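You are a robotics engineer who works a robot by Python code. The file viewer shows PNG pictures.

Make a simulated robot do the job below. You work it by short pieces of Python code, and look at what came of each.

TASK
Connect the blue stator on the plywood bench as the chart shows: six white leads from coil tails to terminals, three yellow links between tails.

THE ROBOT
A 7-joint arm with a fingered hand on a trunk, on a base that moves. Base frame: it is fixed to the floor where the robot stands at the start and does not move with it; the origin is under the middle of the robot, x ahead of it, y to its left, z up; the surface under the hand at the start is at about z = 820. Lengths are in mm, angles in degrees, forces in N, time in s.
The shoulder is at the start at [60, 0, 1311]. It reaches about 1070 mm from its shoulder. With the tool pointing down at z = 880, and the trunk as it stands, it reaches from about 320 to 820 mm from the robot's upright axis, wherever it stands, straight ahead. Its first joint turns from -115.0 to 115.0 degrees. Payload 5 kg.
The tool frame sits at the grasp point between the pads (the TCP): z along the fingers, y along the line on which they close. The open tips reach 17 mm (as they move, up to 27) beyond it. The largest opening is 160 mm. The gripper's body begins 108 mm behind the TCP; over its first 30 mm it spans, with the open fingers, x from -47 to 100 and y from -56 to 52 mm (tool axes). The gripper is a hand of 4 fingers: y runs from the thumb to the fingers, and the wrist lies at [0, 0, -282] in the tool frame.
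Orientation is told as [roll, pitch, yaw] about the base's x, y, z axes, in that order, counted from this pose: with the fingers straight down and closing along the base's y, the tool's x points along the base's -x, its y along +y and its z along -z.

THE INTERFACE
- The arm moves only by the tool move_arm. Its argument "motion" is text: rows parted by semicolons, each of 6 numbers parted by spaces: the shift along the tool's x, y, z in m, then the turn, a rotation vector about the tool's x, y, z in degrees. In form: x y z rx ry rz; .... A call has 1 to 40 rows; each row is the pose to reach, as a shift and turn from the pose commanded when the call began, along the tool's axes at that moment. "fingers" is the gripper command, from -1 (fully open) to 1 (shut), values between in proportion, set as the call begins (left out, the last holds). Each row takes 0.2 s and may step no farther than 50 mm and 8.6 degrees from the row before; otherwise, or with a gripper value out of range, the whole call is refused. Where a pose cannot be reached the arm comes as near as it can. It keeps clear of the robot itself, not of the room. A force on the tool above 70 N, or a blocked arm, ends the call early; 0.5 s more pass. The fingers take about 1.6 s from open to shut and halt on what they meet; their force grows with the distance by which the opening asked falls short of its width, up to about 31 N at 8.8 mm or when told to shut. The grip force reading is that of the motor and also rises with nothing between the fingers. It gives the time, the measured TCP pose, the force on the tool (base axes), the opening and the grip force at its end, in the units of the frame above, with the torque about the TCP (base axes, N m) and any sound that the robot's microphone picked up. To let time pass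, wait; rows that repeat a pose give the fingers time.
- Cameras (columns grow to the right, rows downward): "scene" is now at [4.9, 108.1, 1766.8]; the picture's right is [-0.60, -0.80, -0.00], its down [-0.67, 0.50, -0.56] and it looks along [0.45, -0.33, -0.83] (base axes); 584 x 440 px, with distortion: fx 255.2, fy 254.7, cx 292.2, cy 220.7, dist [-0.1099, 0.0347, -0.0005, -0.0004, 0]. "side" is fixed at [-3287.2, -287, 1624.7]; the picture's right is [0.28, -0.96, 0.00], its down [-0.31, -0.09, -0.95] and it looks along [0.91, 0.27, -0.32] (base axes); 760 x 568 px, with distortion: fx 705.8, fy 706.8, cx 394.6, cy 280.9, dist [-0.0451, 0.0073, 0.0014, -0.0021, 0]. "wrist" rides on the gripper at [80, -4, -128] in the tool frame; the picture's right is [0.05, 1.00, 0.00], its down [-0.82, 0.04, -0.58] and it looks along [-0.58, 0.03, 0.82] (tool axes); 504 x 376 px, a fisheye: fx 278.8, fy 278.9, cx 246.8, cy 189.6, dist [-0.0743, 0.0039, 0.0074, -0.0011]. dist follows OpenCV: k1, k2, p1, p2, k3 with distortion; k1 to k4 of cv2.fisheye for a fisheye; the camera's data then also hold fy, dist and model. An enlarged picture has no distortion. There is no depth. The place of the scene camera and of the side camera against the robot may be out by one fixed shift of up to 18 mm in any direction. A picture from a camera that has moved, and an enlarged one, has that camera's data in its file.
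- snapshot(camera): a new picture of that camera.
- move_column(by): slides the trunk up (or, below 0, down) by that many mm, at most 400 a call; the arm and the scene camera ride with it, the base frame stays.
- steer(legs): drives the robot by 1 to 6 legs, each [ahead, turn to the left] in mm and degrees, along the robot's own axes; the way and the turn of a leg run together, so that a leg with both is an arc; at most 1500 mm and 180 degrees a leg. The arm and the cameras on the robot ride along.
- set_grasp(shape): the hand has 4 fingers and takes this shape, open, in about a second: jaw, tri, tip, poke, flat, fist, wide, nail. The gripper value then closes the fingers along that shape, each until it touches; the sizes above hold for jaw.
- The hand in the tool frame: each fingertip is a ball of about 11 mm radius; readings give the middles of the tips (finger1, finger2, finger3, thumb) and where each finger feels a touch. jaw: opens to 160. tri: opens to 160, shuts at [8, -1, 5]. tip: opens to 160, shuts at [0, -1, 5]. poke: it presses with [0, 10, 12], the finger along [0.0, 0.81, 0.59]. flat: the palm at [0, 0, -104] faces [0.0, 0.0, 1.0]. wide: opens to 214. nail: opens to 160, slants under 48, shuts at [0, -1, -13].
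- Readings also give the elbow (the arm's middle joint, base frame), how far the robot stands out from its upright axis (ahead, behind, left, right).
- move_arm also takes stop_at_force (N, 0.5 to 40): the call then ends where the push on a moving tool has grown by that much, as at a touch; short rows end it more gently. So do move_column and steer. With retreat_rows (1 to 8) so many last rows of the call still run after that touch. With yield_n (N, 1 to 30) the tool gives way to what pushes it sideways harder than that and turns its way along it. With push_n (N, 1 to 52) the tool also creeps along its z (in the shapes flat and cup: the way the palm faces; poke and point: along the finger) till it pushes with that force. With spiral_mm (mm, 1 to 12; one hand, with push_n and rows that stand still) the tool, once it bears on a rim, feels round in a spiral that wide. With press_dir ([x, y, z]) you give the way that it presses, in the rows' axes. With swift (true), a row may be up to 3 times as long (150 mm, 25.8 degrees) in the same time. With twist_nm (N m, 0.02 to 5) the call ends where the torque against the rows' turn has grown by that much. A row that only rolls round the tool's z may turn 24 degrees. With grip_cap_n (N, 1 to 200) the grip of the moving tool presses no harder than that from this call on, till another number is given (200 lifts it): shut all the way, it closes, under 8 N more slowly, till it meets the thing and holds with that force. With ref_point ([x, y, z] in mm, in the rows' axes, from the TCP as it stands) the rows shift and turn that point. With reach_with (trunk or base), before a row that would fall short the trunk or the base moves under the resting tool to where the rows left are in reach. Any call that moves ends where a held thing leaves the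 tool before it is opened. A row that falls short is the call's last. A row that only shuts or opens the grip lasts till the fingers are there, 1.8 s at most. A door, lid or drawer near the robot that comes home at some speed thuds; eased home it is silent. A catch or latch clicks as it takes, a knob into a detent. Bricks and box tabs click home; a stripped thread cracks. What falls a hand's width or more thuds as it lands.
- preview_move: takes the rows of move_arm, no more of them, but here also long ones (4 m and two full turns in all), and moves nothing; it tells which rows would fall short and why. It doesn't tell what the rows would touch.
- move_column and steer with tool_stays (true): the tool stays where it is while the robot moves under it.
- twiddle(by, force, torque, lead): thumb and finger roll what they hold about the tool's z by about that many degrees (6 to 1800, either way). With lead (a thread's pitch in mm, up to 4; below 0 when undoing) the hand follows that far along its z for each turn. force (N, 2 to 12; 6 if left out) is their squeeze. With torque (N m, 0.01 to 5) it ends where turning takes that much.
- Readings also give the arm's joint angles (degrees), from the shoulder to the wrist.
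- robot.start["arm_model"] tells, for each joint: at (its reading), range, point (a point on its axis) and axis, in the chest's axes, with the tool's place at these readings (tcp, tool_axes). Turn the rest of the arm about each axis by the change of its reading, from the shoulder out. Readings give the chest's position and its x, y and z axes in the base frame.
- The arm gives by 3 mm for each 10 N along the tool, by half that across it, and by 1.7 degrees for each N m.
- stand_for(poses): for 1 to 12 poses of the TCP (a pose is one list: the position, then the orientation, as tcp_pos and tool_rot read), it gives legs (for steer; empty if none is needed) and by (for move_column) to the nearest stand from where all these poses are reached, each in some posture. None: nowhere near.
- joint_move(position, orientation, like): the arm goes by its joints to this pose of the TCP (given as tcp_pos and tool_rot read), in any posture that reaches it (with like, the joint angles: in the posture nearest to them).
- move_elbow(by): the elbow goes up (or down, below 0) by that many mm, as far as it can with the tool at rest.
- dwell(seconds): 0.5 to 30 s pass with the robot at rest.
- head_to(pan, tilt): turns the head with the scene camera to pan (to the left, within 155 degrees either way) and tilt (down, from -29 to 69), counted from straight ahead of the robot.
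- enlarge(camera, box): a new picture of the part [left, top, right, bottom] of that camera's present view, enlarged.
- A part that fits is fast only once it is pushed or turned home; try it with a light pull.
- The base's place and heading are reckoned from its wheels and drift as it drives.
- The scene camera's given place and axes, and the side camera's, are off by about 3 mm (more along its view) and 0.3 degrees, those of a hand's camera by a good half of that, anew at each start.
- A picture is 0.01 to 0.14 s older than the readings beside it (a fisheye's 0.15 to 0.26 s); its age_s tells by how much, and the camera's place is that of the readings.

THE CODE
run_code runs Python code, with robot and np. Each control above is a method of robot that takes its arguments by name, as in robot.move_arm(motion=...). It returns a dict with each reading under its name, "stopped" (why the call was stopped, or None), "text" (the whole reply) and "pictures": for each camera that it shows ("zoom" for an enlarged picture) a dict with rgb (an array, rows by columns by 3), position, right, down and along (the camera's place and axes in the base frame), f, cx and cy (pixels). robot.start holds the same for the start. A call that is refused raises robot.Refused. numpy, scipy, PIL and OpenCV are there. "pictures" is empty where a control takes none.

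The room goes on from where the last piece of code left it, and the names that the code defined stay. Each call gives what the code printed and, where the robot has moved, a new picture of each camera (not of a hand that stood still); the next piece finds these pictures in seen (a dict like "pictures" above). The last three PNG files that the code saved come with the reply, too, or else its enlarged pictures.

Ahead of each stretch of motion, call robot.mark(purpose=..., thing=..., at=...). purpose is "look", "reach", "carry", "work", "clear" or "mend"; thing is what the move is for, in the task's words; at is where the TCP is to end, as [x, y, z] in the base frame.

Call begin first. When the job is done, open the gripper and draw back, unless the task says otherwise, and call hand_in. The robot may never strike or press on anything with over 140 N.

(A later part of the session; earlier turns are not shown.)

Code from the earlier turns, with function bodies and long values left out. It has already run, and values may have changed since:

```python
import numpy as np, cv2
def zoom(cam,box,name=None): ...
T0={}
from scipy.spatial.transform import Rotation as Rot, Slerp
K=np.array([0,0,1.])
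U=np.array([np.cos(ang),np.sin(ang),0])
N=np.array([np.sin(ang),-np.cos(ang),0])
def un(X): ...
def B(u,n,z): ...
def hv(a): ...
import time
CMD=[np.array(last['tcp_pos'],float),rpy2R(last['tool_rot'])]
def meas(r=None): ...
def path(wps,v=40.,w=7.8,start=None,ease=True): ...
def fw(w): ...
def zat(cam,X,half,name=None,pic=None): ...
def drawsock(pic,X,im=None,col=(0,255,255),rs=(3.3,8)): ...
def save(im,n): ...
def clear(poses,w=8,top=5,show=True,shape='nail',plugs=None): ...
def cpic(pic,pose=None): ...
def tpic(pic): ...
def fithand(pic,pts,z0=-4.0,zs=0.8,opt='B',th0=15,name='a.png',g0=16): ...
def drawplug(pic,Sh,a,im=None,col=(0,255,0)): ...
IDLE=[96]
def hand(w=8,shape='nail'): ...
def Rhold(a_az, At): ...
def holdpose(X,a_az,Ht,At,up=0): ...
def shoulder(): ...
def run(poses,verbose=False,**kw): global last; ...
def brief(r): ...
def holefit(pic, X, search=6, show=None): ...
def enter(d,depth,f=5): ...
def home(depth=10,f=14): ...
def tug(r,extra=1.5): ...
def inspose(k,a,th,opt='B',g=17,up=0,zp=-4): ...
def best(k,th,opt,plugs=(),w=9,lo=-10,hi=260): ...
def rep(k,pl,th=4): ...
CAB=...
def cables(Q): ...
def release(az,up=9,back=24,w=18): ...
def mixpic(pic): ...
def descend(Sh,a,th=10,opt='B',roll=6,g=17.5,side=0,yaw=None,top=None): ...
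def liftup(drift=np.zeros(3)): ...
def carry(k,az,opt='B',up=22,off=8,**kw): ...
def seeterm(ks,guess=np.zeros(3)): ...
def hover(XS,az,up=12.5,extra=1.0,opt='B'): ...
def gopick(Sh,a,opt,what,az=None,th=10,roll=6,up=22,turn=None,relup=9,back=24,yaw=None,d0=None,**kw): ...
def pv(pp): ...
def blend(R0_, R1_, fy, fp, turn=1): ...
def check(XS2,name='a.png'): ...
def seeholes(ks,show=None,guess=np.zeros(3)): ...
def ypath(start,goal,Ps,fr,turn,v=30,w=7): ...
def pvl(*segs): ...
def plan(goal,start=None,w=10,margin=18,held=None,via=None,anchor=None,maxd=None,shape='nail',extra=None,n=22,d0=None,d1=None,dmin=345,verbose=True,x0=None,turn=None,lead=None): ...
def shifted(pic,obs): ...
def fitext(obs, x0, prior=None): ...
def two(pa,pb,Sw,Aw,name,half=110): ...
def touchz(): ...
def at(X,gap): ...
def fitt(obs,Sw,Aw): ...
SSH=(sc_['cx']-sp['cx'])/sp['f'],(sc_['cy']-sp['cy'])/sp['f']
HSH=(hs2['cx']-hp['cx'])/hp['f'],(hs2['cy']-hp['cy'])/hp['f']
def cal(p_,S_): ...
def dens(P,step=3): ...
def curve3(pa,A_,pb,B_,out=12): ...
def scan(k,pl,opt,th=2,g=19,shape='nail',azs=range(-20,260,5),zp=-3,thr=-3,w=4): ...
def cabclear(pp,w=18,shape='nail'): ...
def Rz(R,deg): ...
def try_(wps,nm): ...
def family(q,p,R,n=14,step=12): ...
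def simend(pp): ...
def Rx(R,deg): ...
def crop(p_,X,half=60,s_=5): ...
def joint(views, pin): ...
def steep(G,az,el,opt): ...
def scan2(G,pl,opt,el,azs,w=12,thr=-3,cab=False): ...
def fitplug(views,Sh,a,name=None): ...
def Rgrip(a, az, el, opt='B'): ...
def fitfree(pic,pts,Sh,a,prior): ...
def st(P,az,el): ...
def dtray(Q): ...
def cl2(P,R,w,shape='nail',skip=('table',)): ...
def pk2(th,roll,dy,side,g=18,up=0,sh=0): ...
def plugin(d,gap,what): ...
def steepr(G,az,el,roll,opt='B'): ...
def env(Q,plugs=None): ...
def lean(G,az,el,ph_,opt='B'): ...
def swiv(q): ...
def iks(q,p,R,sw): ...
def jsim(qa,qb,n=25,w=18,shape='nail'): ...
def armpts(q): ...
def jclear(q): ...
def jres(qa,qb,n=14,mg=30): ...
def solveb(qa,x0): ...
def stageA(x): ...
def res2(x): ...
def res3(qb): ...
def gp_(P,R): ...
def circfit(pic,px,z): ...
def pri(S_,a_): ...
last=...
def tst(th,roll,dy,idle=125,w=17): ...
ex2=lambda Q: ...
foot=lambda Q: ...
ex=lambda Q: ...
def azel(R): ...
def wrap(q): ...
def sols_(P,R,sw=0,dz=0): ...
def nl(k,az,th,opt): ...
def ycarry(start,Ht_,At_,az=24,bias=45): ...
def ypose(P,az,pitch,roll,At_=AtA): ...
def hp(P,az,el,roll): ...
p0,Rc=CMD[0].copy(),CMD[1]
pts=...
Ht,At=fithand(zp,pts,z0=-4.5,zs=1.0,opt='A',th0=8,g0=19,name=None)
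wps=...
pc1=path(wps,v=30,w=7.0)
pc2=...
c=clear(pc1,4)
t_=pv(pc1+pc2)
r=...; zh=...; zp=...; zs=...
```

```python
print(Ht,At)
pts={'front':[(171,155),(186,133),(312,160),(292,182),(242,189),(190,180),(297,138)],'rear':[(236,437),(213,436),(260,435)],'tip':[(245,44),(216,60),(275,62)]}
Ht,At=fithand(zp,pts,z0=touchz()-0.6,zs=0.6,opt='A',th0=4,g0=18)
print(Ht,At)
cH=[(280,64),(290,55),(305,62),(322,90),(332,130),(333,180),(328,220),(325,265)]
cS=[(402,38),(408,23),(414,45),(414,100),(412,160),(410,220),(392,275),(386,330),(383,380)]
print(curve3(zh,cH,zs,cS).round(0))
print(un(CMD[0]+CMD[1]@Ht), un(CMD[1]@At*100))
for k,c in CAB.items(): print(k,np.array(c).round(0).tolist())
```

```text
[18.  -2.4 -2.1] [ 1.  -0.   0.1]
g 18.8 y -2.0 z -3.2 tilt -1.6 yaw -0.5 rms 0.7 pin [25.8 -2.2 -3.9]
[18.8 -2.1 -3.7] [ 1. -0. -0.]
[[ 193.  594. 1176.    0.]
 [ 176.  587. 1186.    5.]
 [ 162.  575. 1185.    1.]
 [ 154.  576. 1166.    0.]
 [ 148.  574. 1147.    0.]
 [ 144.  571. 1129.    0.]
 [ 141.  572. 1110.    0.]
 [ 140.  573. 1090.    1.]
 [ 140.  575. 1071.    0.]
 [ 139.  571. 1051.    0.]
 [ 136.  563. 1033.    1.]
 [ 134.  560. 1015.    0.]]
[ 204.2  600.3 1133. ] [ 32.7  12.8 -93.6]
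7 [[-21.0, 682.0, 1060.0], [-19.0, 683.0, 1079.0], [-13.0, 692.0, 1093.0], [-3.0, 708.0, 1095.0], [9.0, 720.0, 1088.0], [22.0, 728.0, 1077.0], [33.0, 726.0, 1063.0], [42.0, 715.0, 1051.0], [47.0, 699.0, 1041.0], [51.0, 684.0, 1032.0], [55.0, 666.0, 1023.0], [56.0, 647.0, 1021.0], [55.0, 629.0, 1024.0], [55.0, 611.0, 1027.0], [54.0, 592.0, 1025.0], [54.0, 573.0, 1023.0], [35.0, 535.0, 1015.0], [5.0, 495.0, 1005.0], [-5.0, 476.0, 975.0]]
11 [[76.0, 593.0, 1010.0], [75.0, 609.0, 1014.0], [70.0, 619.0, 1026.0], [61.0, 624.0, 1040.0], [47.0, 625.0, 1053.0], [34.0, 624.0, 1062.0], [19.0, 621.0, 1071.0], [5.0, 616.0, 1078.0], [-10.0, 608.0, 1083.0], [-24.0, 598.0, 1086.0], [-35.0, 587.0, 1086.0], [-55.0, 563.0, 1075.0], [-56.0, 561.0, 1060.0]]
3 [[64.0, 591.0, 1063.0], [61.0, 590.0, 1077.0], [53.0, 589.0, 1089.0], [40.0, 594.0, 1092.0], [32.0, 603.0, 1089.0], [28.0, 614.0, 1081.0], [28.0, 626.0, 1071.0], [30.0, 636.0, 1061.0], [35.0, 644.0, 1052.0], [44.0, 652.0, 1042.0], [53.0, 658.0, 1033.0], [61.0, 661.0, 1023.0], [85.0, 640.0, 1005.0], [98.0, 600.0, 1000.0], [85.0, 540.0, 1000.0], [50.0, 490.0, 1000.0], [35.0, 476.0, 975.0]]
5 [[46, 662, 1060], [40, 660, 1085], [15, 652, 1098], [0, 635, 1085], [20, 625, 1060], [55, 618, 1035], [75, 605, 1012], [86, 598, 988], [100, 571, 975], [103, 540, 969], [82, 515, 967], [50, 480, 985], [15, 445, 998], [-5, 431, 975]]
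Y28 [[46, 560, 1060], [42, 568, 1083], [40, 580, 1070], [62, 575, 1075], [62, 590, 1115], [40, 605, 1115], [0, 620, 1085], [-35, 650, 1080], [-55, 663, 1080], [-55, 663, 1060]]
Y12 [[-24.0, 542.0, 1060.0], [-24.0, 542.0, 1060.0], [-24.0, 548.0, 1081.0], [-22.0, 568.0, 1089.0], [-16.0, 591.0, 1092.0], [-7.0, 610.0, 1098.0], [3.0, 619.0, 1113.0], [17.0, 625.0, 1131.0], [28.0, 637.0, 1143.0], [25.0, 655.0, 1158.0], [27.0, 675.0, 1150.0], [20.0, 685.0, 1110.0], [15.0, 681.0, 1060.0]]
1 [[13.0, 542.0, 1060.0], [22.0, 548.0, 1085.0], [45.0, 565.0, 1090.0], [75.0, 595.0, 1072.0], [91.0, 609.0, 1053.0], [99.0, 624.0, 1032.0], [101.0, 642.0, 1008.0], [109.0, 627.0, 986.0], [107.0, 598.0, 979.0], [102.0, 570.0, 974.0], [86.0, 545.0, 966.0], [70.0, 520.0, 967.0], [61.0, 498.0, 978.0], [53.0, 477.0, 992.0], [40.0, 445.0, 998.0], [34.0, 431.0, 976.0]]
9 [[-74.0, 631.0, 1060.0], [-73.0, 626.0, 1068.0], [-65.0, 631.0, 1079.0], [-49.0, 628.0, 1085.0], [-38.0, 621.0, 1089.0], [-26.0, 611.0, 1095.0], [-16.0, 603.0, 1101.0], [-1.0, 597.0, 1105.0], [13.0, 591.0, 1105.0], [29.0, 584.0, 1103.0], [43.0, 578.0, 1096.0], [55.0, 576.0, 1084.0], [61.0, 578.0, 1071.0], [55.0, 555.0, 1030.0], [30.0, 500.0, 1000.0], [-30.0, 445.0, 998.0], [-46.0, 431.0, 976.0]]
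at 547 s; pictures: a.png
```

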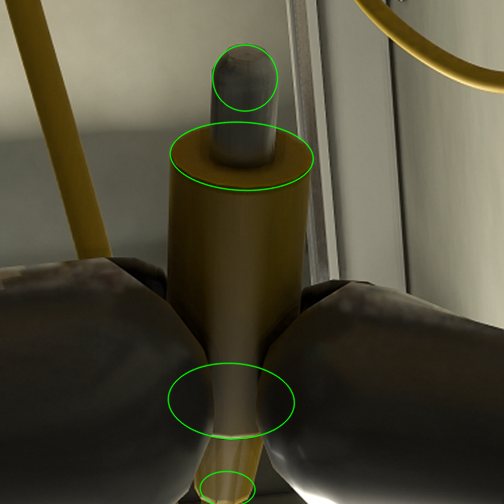

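```python
IDLE[0]=96
for az in (20,22,24,26,28,30):
    g=holdpose(T0[4],az,Ht,At,up=0); print(az,end=' '); clear([g],w=8)
    wr=g[0]-282*g[1][:,2]; print('    d',np.linalg.norm(un(wr)-shoulder()).round())
pc2=ypose((118,622,1112),29,3,0,At); g=holdpose(T0[4]+hv(24)*5,24,Ht,At,up=24)
pp=path([pc2,g],v=22,w=4); print(len(pp)); clear(pp,w=8); print(cabclear(pp,8)); print(pv(pp))
print(pvl(pp,[holdpose(T0[4],24,Ht,At,up=u_) for u_ in (12,0,-6)]))
```

```text
20 clear: labels-idle -5@0, plug5-f2 5@0, plug3-th 6@0, chart-wrist 8@0, tails-th 9@0
    d 807.0
22 clear: labels-idle -2@0, plug3-th 5@0, plug5-f2 6@0, tails-th 9@0, chart-wrist 18@0
    d 800.0
24 clear: labels-idle 0@0, plug3-th 3@0, plug5-f2 7@0, tails-th 9@0, chart-wrist 27@0
    d 793.0
26 clear: plug3-th 2@0, labels-idle 3@0, plug5-f2 8@0, tails-th 9@0, coil-idle 31@0
    d 786.0
28 clear: plug3-th 1@0, labels-idle 6@0, tails-th 8@0, plug5-f2 9@0, plug2-th 32@0
    d 779.0
30 clear: plug3-th -0@0, labels-th 6@0, tails-th 8@0, plug5-f2 10@0, plug2-th 30@0
    d 771.0
10
clear: plug3-th 11@9, labels-idle 11@9, plug5-f2 15@9, tails-th 32@9, chart-wrist 34@9
126th 111th 96th 80th 66th 48th 27id 7id -5th -11th
every row is in reach
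would fall short: row 11, 12, 13 (row 11: the arm would meet the robot's body; short by 15.0 mm and 0.0 degrees; the last pose is in reach with the tr
at 551 s; pictures: scene, wrist, side
```

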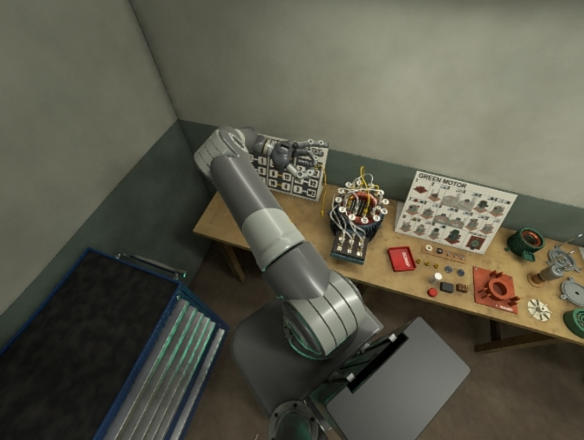

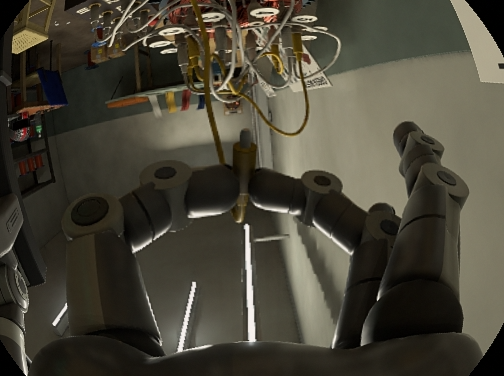

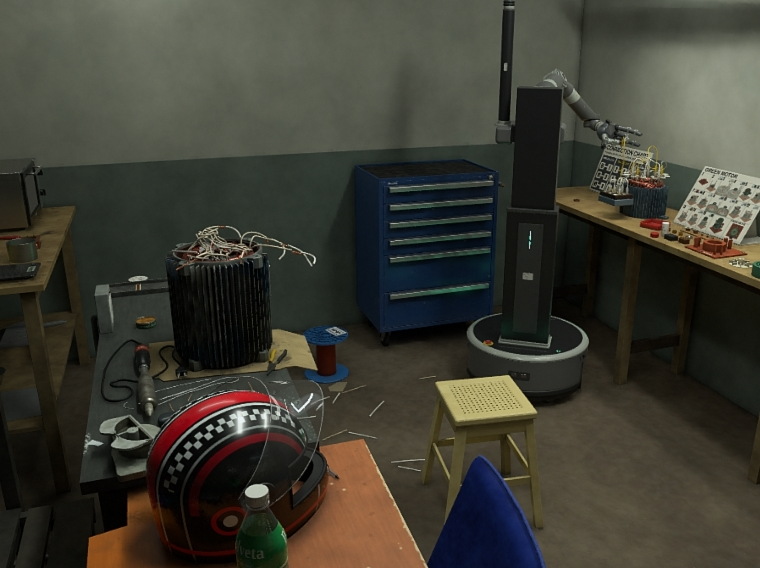

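```python
C_,r_,nm=hand(8,'nail')
for az in (24,26,28):
    p,R=holdpose(T0[4],az,Ht,At,up=0); W=C_@R.T+p; Q=np.stack([W@U,W@N,W[:,2]],1)
    for k,d in env(Q,None).items():
        d=d-r_
        if d.min()<8:
            js=np.argsort(d)[:3]; print(az,k,[(C_[j].round().tolist(),r_[j],Q[j].round().tolist(),d[j].round(1)) for j in js])
```

```text
24 labels [([30.0, 96.0, 4.0], np.float64(11.0), [39.0, 724.0, 1015.0], np.float64(0.2)), ([30.0, 93.0, -5.0], np.float64(11.333333333333334), [47.0, 723.0, 1014.0], np.float64(5.8)), ([0.0, -52.0, -33.0], np.float64(14.1), [104.0, 586.0, 1042.0], np.float64(6.2))]
24 plug3 [([0.0, -32.0, -17.0], np.float64(12.9), [85.0, 602.0, 1043.0], np.float64(3.4)), ([0.0, -37.0, -18.0], np.float64(13.2), [87.0, 598.0, 1043.0], np.float64(3.4)), ([0.0, -27.0, -16.0], np.float64(12.6), [82.0, 607.0, 1043.0], np.float64(4.4))]
24 plug5 [([0.0, 29.0, -16.0], np.float64(11.6), [71.0, 662.0, 1044.0], np.float64(7.2)), ([0.0, 24.0, -14.0], np.float64(11.4), [71.0, 657.0, 1044.0], np.float64(7.2)), ([0.0, 34.0, -17.0], np.float64(11.8), [72.0, 667.0, 1044.0], np.float64(8.2))]
26 labels [([30.0, 96.0, 4.0], np.float64(11.0), [42.0, 725.0, 1015.0], np.float64(3.0)), ([0.0, -52.0, -33.0], np.float64(14.1), [102.0, 585.0, 1042.0], np.float64(6.2)), ([0.0, -57.0, -40.0], np.float64(14.4), [110.0, 581.0, 1042.0], np.float64(6.4))]
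26 plug3 [([0.0, -37.0, -18.0], np.float64(13.2), [86.0, 597.0, 1043.0], np.float64(2.1)), ([0.0, -32.0, -17.0], np.float64(12.9), [84.0, 602.0, 1043.0], np.float64(2.2)), ([0.0, -42.0, -20.0], np.float64(13.5), [87.0, 593.0, 1043.0], np.float64(3.2))]
28 labels [([30.0, 96.0, 4.0], np.float64(11.0), [45.0, 726.0, 1015.0], np.float64(5.9)), ([0.0, -57.0, -40.0], np.float64(14.4), [108.0, 579.0, 1042.0], np.float64(6.1)), ([0.0, -52.0, -33.0], np.float64(14.1), [101.0, 583.0, 1042.0], np.float64(6.2))]
28 plug3 [([0.0, -37.0, -18.0], np.float64(13.2), [84.0, 596.0, 1043.0], np.float64(0.9)), ([0.0, -32.0, -17.0], np.float64(12.9), [83.0, 601.0, 1043.0], np.float64(1.1)), ([0.0, -42.0, -20.0], np.float64(13.5), [86.0, 592.0, 1043.0], np.float64(1.9))]
at 551 s; pictures: none, as the robot has not moved
```

```python
AZ=26
def holdx(X,az,up,extra):
    A2=Rot.from_rotvec([0,-extra,0],degrees=True).as_matrix()@At
    R=Rhold(az,A2); return (X+K*(up-7)-R@(Ht+7*At),R)
for ex in (0,1.5,-1.5):
    g=holdx(T0[4],AZ,0,ex); print(ex,azel(g[1]),end=' '); clear([g],w=8)
```

```text
0 zaz   26 el  -2 yaz  296 yel   1 clear: plug3-th 2@0, labels-idle 3@0, plug5-f2 8@0, tails-th 9@0, coil-idle 31@0
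1.5 zaz   26 el  -0 yaz  296 yel   1 clear: plug3-th 1@0, labels-idle 3@0, plug5-f2 8@0, tails-th 9@0, coil-idle 31@0
-1.5 zaz   26 el  -3 yaz  296 yel   1 clear: plug3-th 3@0, labels-idle 3@0, plug5-f2 9@0, tails-th 9@0, coil-idle 31@0
at 551 s; pictures: none, as the robot has not moved
```

```python
g=holdx(T0[4]+hv(AZ)*5,AZ,22,0)
robot.mark(purpose='carry',thing='yellow link plug to tail 4',at=[float(x) for x in g[0]])
c0=np.array(last['chest position']); m0=meas(last)[0]
r=robot.move_column(by=-50); last=r; brief(r)
dc=np.array(r['chest position'])-c0; print(dc, meas(r)[0]-m0)
CMD[0]=CMD[0]+K*(meas(r)[0]-m0)[2]
print(un(CMD[0]),un(meas(r)[0]))
pc2=ypose((122,622,1092),30,3,0,At)
pp=path([pc2,g],v=20,w=4); print(len(pp)); clear(pp,w=8); print(cabclear(pp,8)); print(pvl(pp,[holdx(T0[4],AZ,u_,0) for u_ in (12,0,-8)]))
zh=zat('scene',B(90,600,1000),55,'a.png')
```

```text
t 551.7 un [ 195.1  600.6 1099.8] err [  0.1   0.6 -50.2] rot [-0.2 -0.1  0.3] F [-0.1, -0.9, -0.4] w 1.7 g 20.2 elbow [ 349.  276. 1397.] q [  0.  76. -34.  63. -61. 108.  13.] 
[  0.9  -1.1 -48.5] [ -0.4  -1.  -49.6]
[ 195.   600.  1100.4] [ 195.1  600.6 1099.8]
10
clear: plug3-th 10@9, labels-idle 12@9, plug5-f2 16@9, tails-th 30@9, chart-idle 37@2
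104f2 92f2 79f2 66th 52th 38th 22th 5th -8th -13th
every row is in reach
at 552 s; pictures: scene, wrist, side, a.png
```

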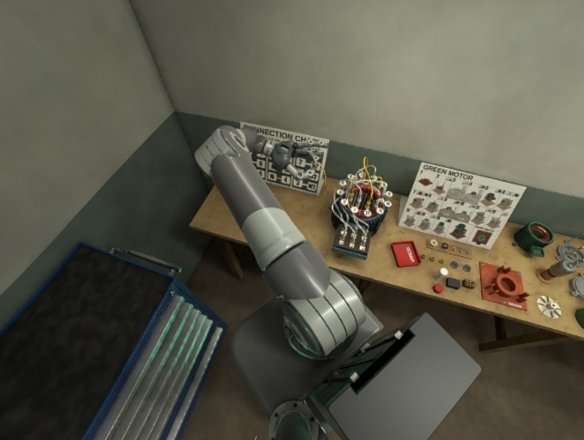

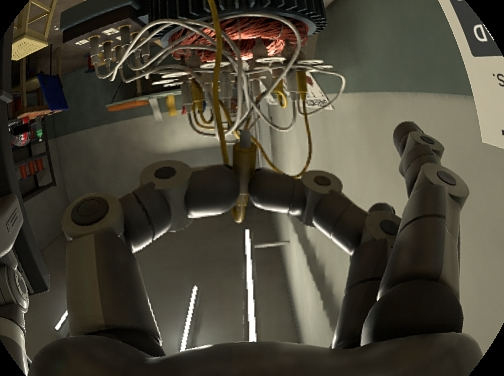

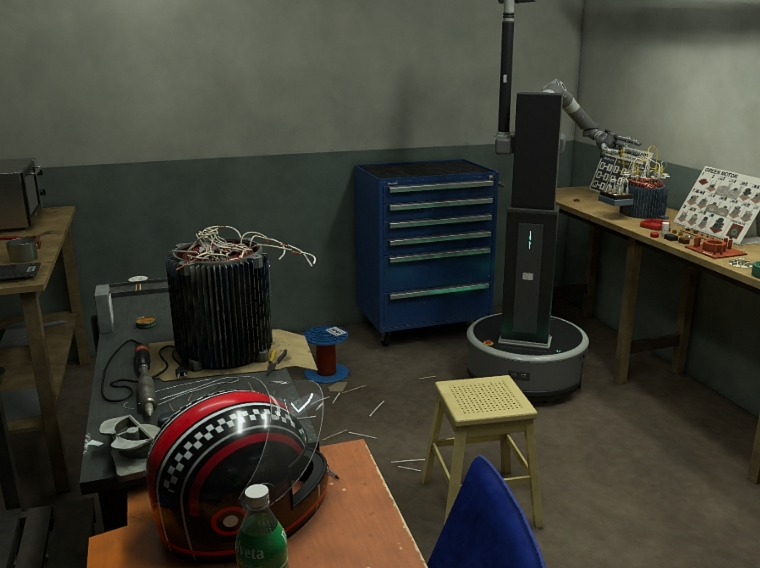

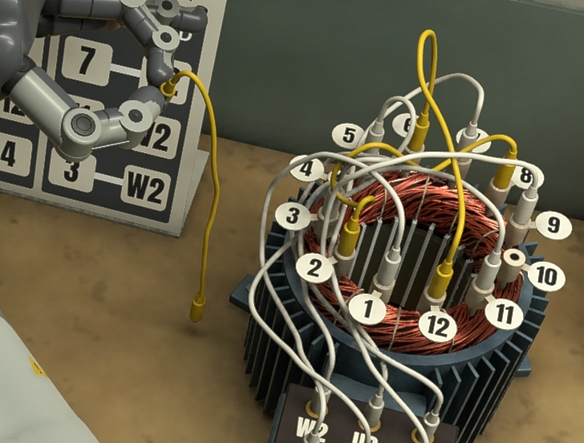

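```python
zh4=zat('scene',T0[4]+K*10,24); zs4=zat('side',T0[4]+K*10,22); 
def marks(p_):
    im=p_['rgb'].copy()
    for k in range(1,13): im=drawsock(p_,T0[k],im,col=(0,255,255) if k!=4 else (255,0,255),rs=(8,))
    return im
save(marks(cal(zh4,HSH)),'a.png'); save(marks(cal(zs4,SSH)),'b.png')
zw=zoom('wrist',[170,20,350,160]); save(marks(cpic(zw)),'c.png')
```

```text
at 555 s; pictures: a.png, b.png, c.png
```

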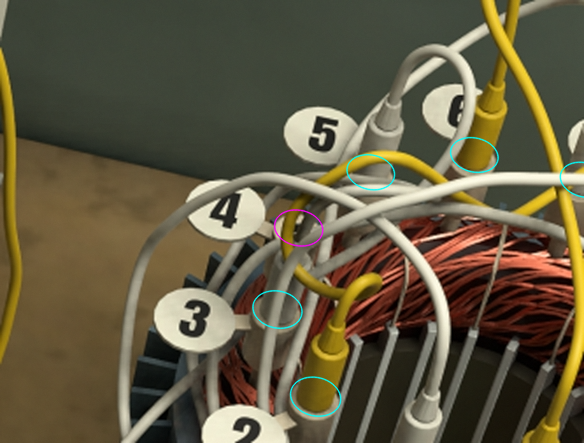

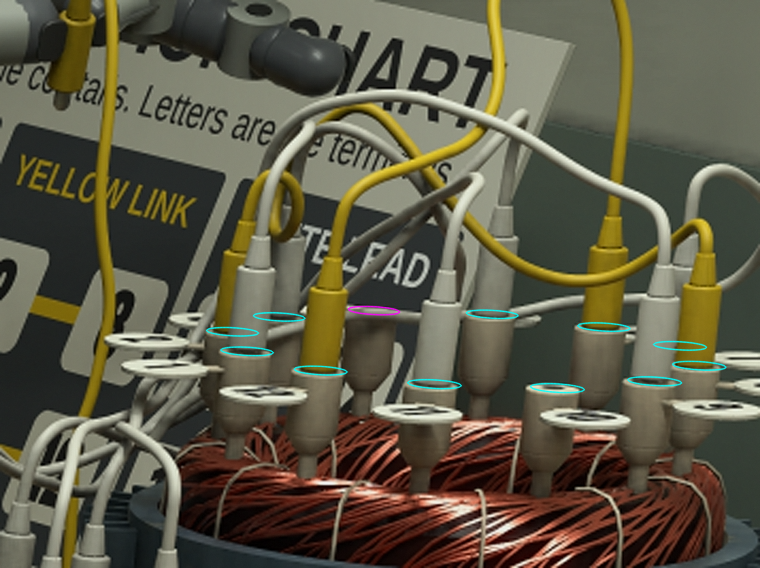

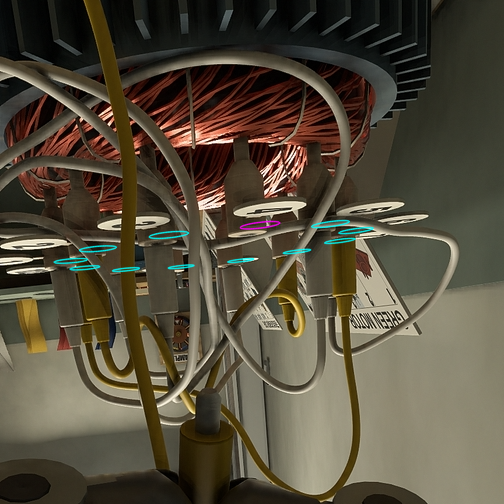

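```python
g=holdx(T0[4]+hv(AZ)*3-N*1.5,AZ,22,0)
pp=path([pc2,g],v=18,w=4); clear(pp,w=8)
r=run(pp); time.sleep(0.8)
zh=zat('scene',B(80,600,1000),50,'a.png'); zs=zat('side',T0[4]+K*10,30,'b.png'); zw=zoom('wrist',[180,70,320,210],'c.png')
```

```text
clear: plug3-th 7@9, labels-idle 10@9, plug5-f2 14@9, tails-th 30@9, plug6-idle 36@9
t 557.6 un [  65.4  629.6 1066.8] err [ 0.8 -0.3  1.1] rot [ 0.1 -0.1  0.3] F [-0.5, 0.3, -0.1] w 1.7 g 20.0 elbow [ 278.  340. 1260.] q [ 14.  96. -45.  43. -71. 129. -11.] 
    ['touch: [-, [0.0, 3.5, -3.1], -, [0.4, -6.8, -2.7]]']
at 558 s; pictures: scene, wrist, side, a.png, b.png, c.png
```

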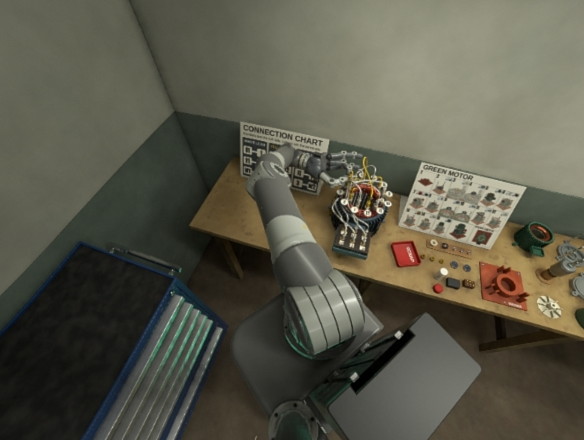

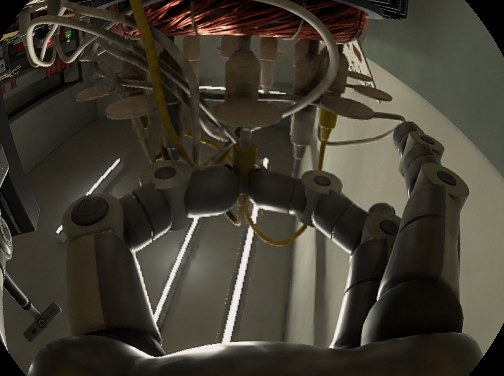

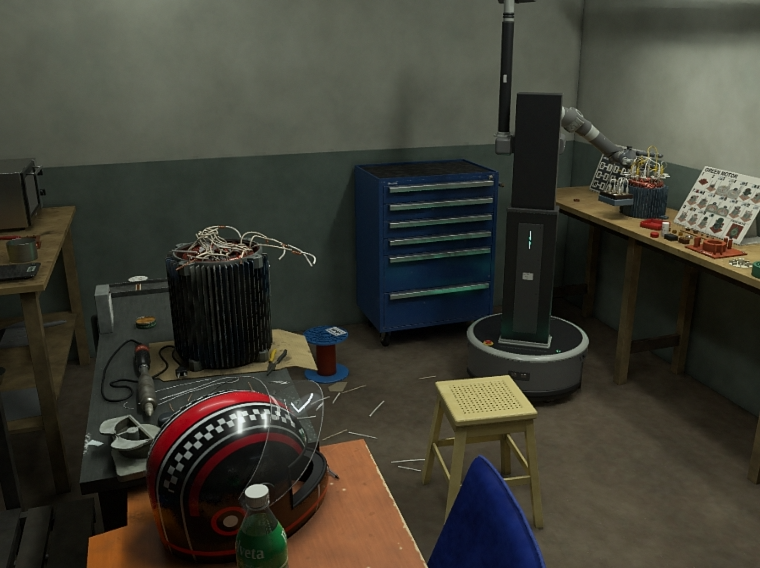

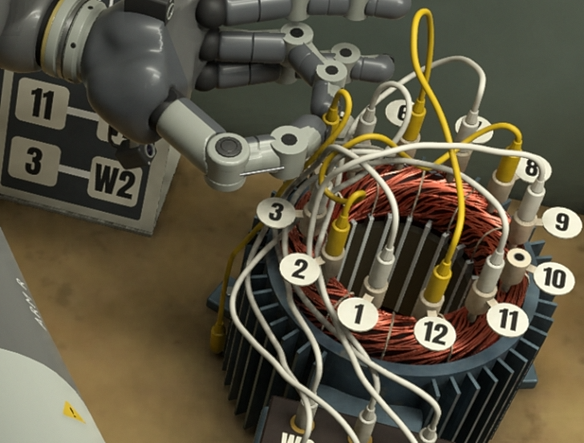

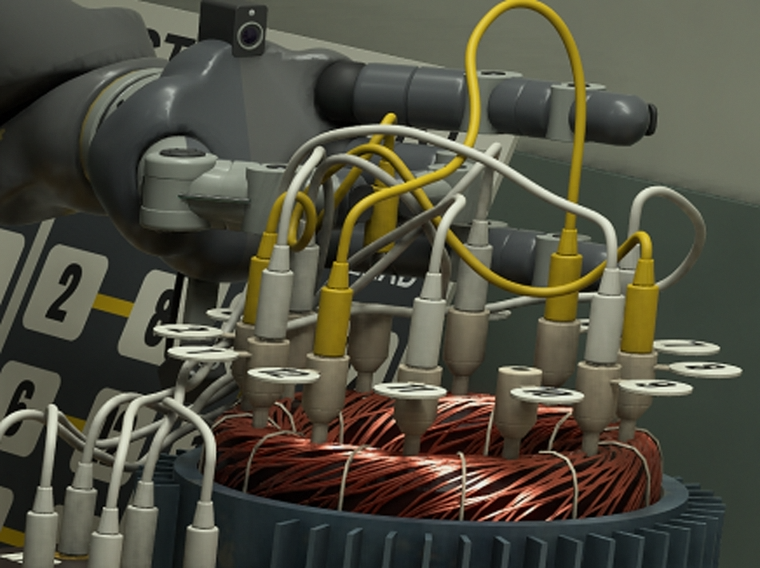

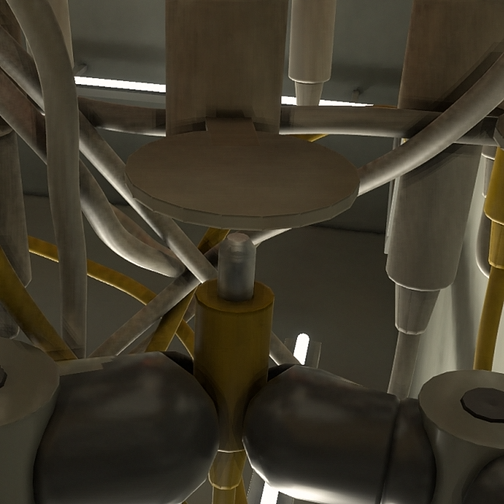

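```python
zp=zoom('wrist',[205,122,289,206]); im=drawplug(tpic(zp),Ht,At); im2=np.clip(zp['rgb'].astype(float)*1.7,0,255).astype(np.uint8); save(np.hstack([im2,im]),'a.png')
zs=zat('side',T0[4]+K*20,15); Sw=CMD[0]+CMD[1]@Ht; Aw=CMD[1]@At
cs=crop(cal(zs,SSH),T0[4]+K*22,130,3); save(np.hstack([cs['rgb'],drawsock(cs,T0[4],drawplug(cs,Sw,Aw))]),'b.png')
zw=zoom('wrist',[170,20,320,170]); cw=cpic(zw); im=np.clip(zw['rgb'].astype(float)*1.5,0,255).astype(np.uint8)
save(im,'c.png')
```

```text
at 558 s; pictures: a.png, b.png, c.png
```

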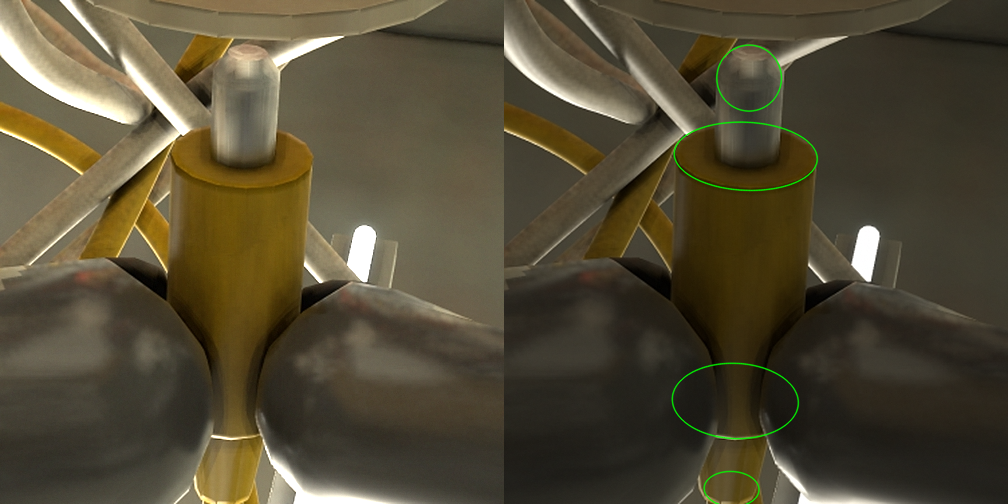

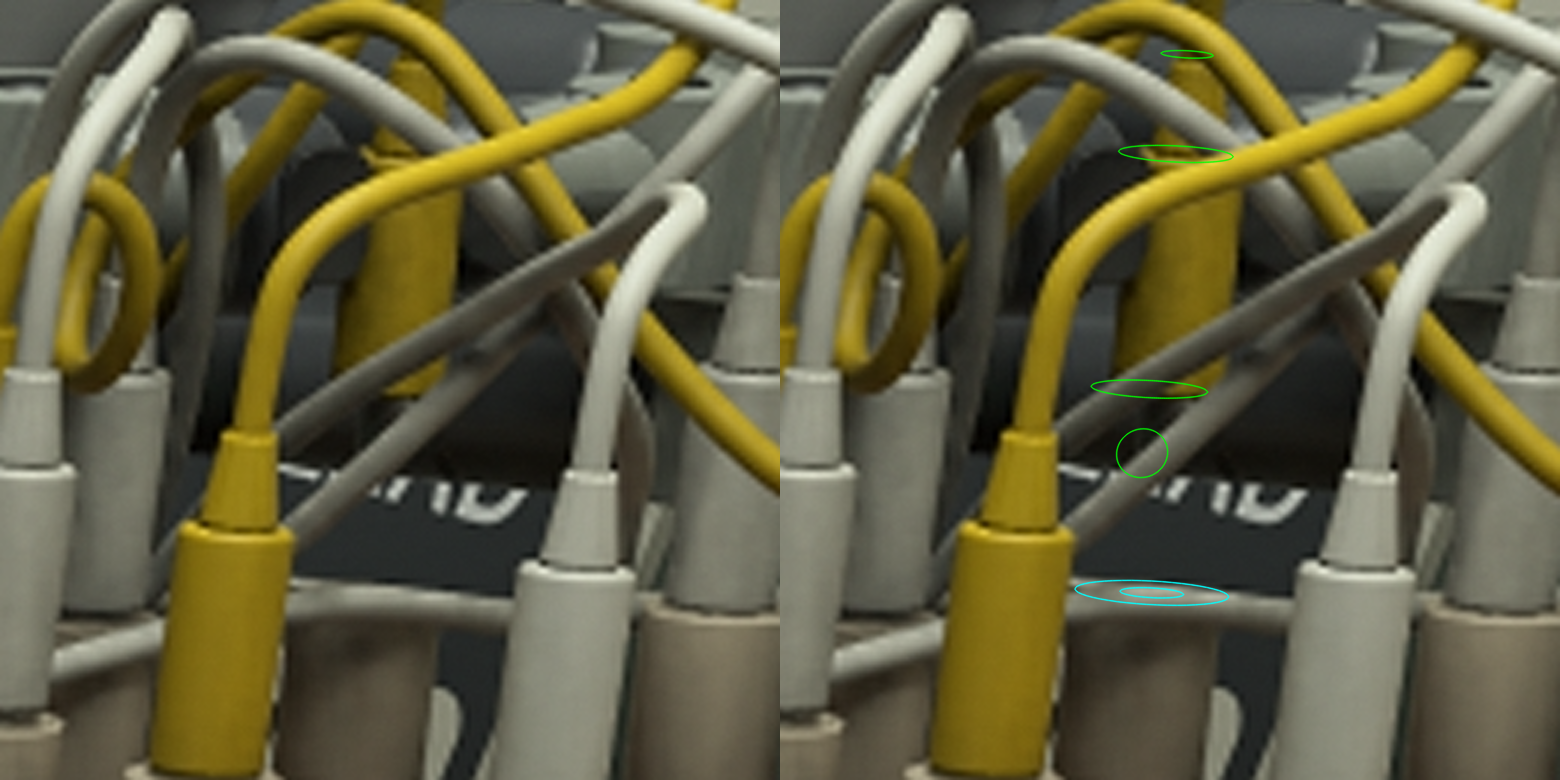

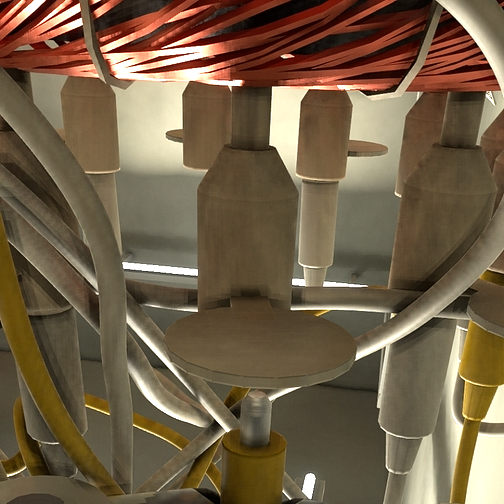

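```python
zh=zat('scene',T0[4]+K*25,18); ch=crop(cal(zh,HSH),T0[4]+K*25,170,2.5)
im=drawplug(ch,Sw,Aw); im=drawsock(ch,T0[4],im)
for k in (2,3,5,6): im=drawplug(ch,T0[k],-K,im,col=(255,0,255))
save(np.hstack([ch['rgb'],im]),'a.png')
zw2=zoom('wrist',[130,20,370,190]); cw2=cpic(zw2); cw2['rgb']=np.clip(zw2['rgb'].astype(float)*1.5,0,255).astype(np.uint8)
c2=dict(cw2); c2['rgb']=cv2.resize(cw2['rgb'],None,fx=2,fy=2,interpolation=cv2.INTER_CUBIC); c2['f']=cw2['f']*2; c2['cx']=(cw2['cx']+.5)*2-.5; c2['cy']=(cw2['cy']+.5)*2-.5
im=c2['rgb'].copy()
for k in (3,4,5):
    im=drawsock(c2,T0[k],im,rs=(8,)); im=drawsock(c2,T0[k]-K*19,im,rs=(8,))
    if k!=4: im=drawplug(c2,T0[k],-K,im,col=(255,0,255))
save(im,'b.png')
```

```text
at 558 s; pictures: a.png, b.png
```

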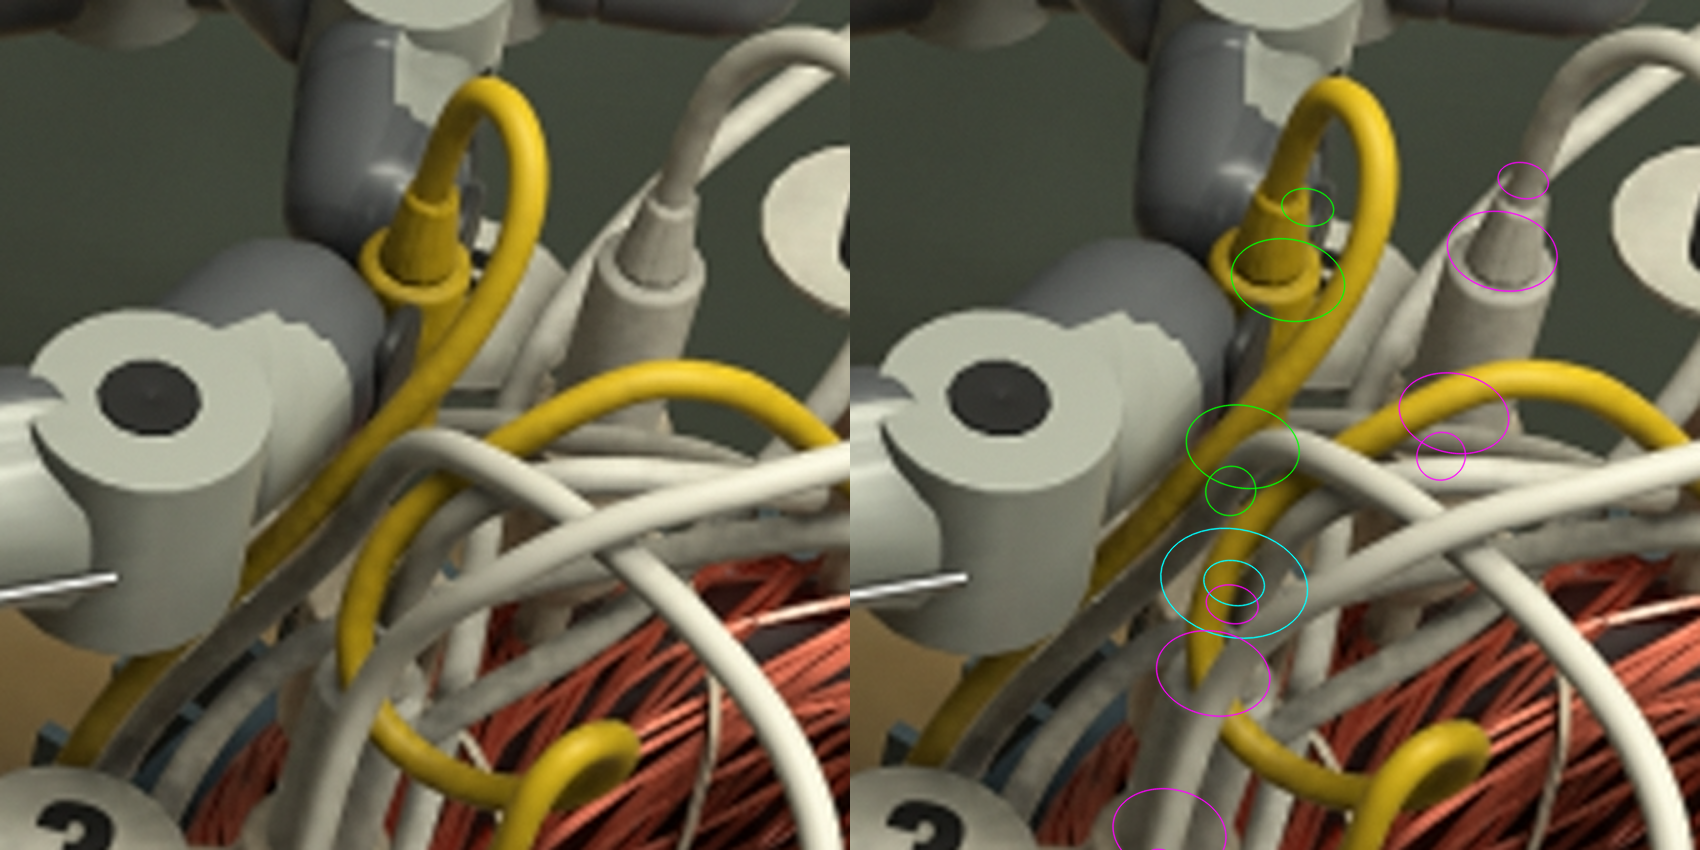

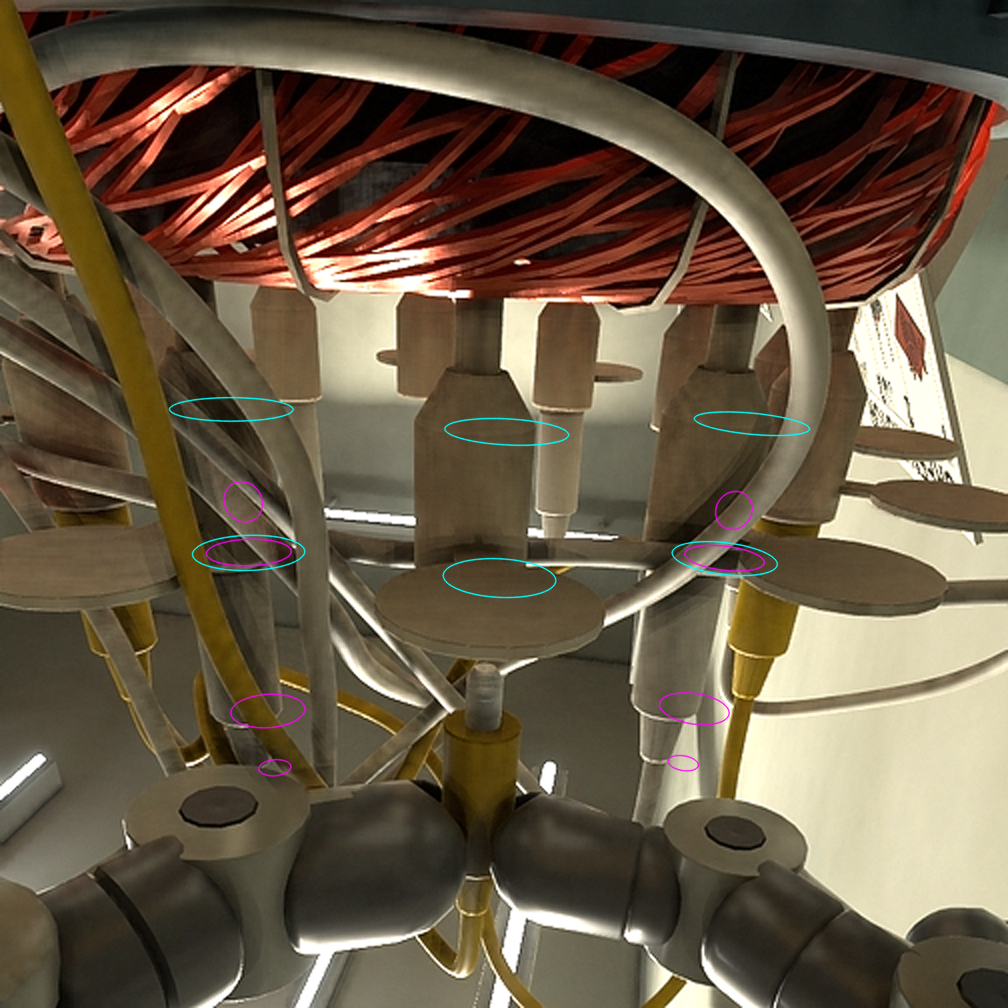

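```python
pin=Sw+7*Aw
e=joint([(ch,Sw-26*Aw,(-24,-35)),(cs,Sw,(31,1)),(c2,T0[4]+K*15,(28,1))],pin)
XS=T0[4]-e; print(un(XS),un(pin))
g=holdx(XS,AZ,12,0); print(un(g[0]-CMD[0]))
```

```text
pin is off by [ 2.8  5.3 -1.2] res [ 0.5  0.1 -0.8  0.3  0.6  0.5]
[  62.2  624.1 1026. ] [  68.   628.5 1039.8]
[-5.8 -4.3 -8.8]
at 558 s; pictures: none, as the robot has not moved
```

```python
XS=T0[4]-e*[1,1,0.6]
r=hover(XS,AZ,up=13,extra=0,opt='A')
Sw=CMD[0]+CMD[1]@Ht; Aw=CMD[1]@At; pin=Sw+7*Aw
zh=zat('scene',T0[4]+K*25,18); ch=crop(cal(zh,HSH),T0[4]+K*25,170,2.5)
im=drawplug(ch,Sw+e,Aw); im=drawsock(ch,T0[4],im)
for k in (3,5): im=drawplug(ch,T0[k],-K,im,col=(255,0,255))
save(np.hstack([ch['rgb'],im]),'a.png')
zs=zat('side',T0[4]+K*20,15); cs=crop(cal(zs,SSH),T0[4]+K*15,130,3); save(np.hstack([cs['rgb'],drawsock(cs,T0[4],drawplug(cs,Sw+e,Aw))]),'b.png')
zw2=zoom('wrist',[150,30,350,210]); cw2=cpic(zw2); cw2['rgb']=np.clip(zw2['rgb'].astype(float)*1.5,0,255).astype(np.uint8)
def up2(p_):
    c2=dict(p_); c2['rgb']=cv2.resize(p_['rgb'],None,fx=2,fy=2,interpolation=cv2.INTER_CUBIC); c2['f']=p_['f']*2; c2['cx']=(p_['cx']+.5)*2-.5; c2['cy']=(p_['cy']+.5)*2-.5; return c2
c2=up2(cw2); im=drawplug(c2,Sw,Aw)
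for k in (3,4,5):
    X=T0[k]-T0[4]+XS
    im=drawsock(c2,X,im,rs=(8,)); im=drawsock(c2,X-K*19,im,rs=(8,))
    if k!=4: im=drawplug(c2,X,-K,im,col=(255,0,255))
save(im,'c.png')
```

```text
t 558.8 un [  60.2  626.  1058.6] err [1.5 0.4 1.1] rot [0.1 0.  0.4] F [0.6, -0.1, -0.4] w 1.7 g 19.8 elbow [ 279.  341. 1261.] q [ 14.  97. -44.  44. -70. 127.  -9.] 
    ['touch: [-, [-0.2, 4.3, -2.8], -, [-0.3, -7.0, -2.8]]']
at 559 s; pictures: scene, wrist, side, a.png, b.png, c.png
```

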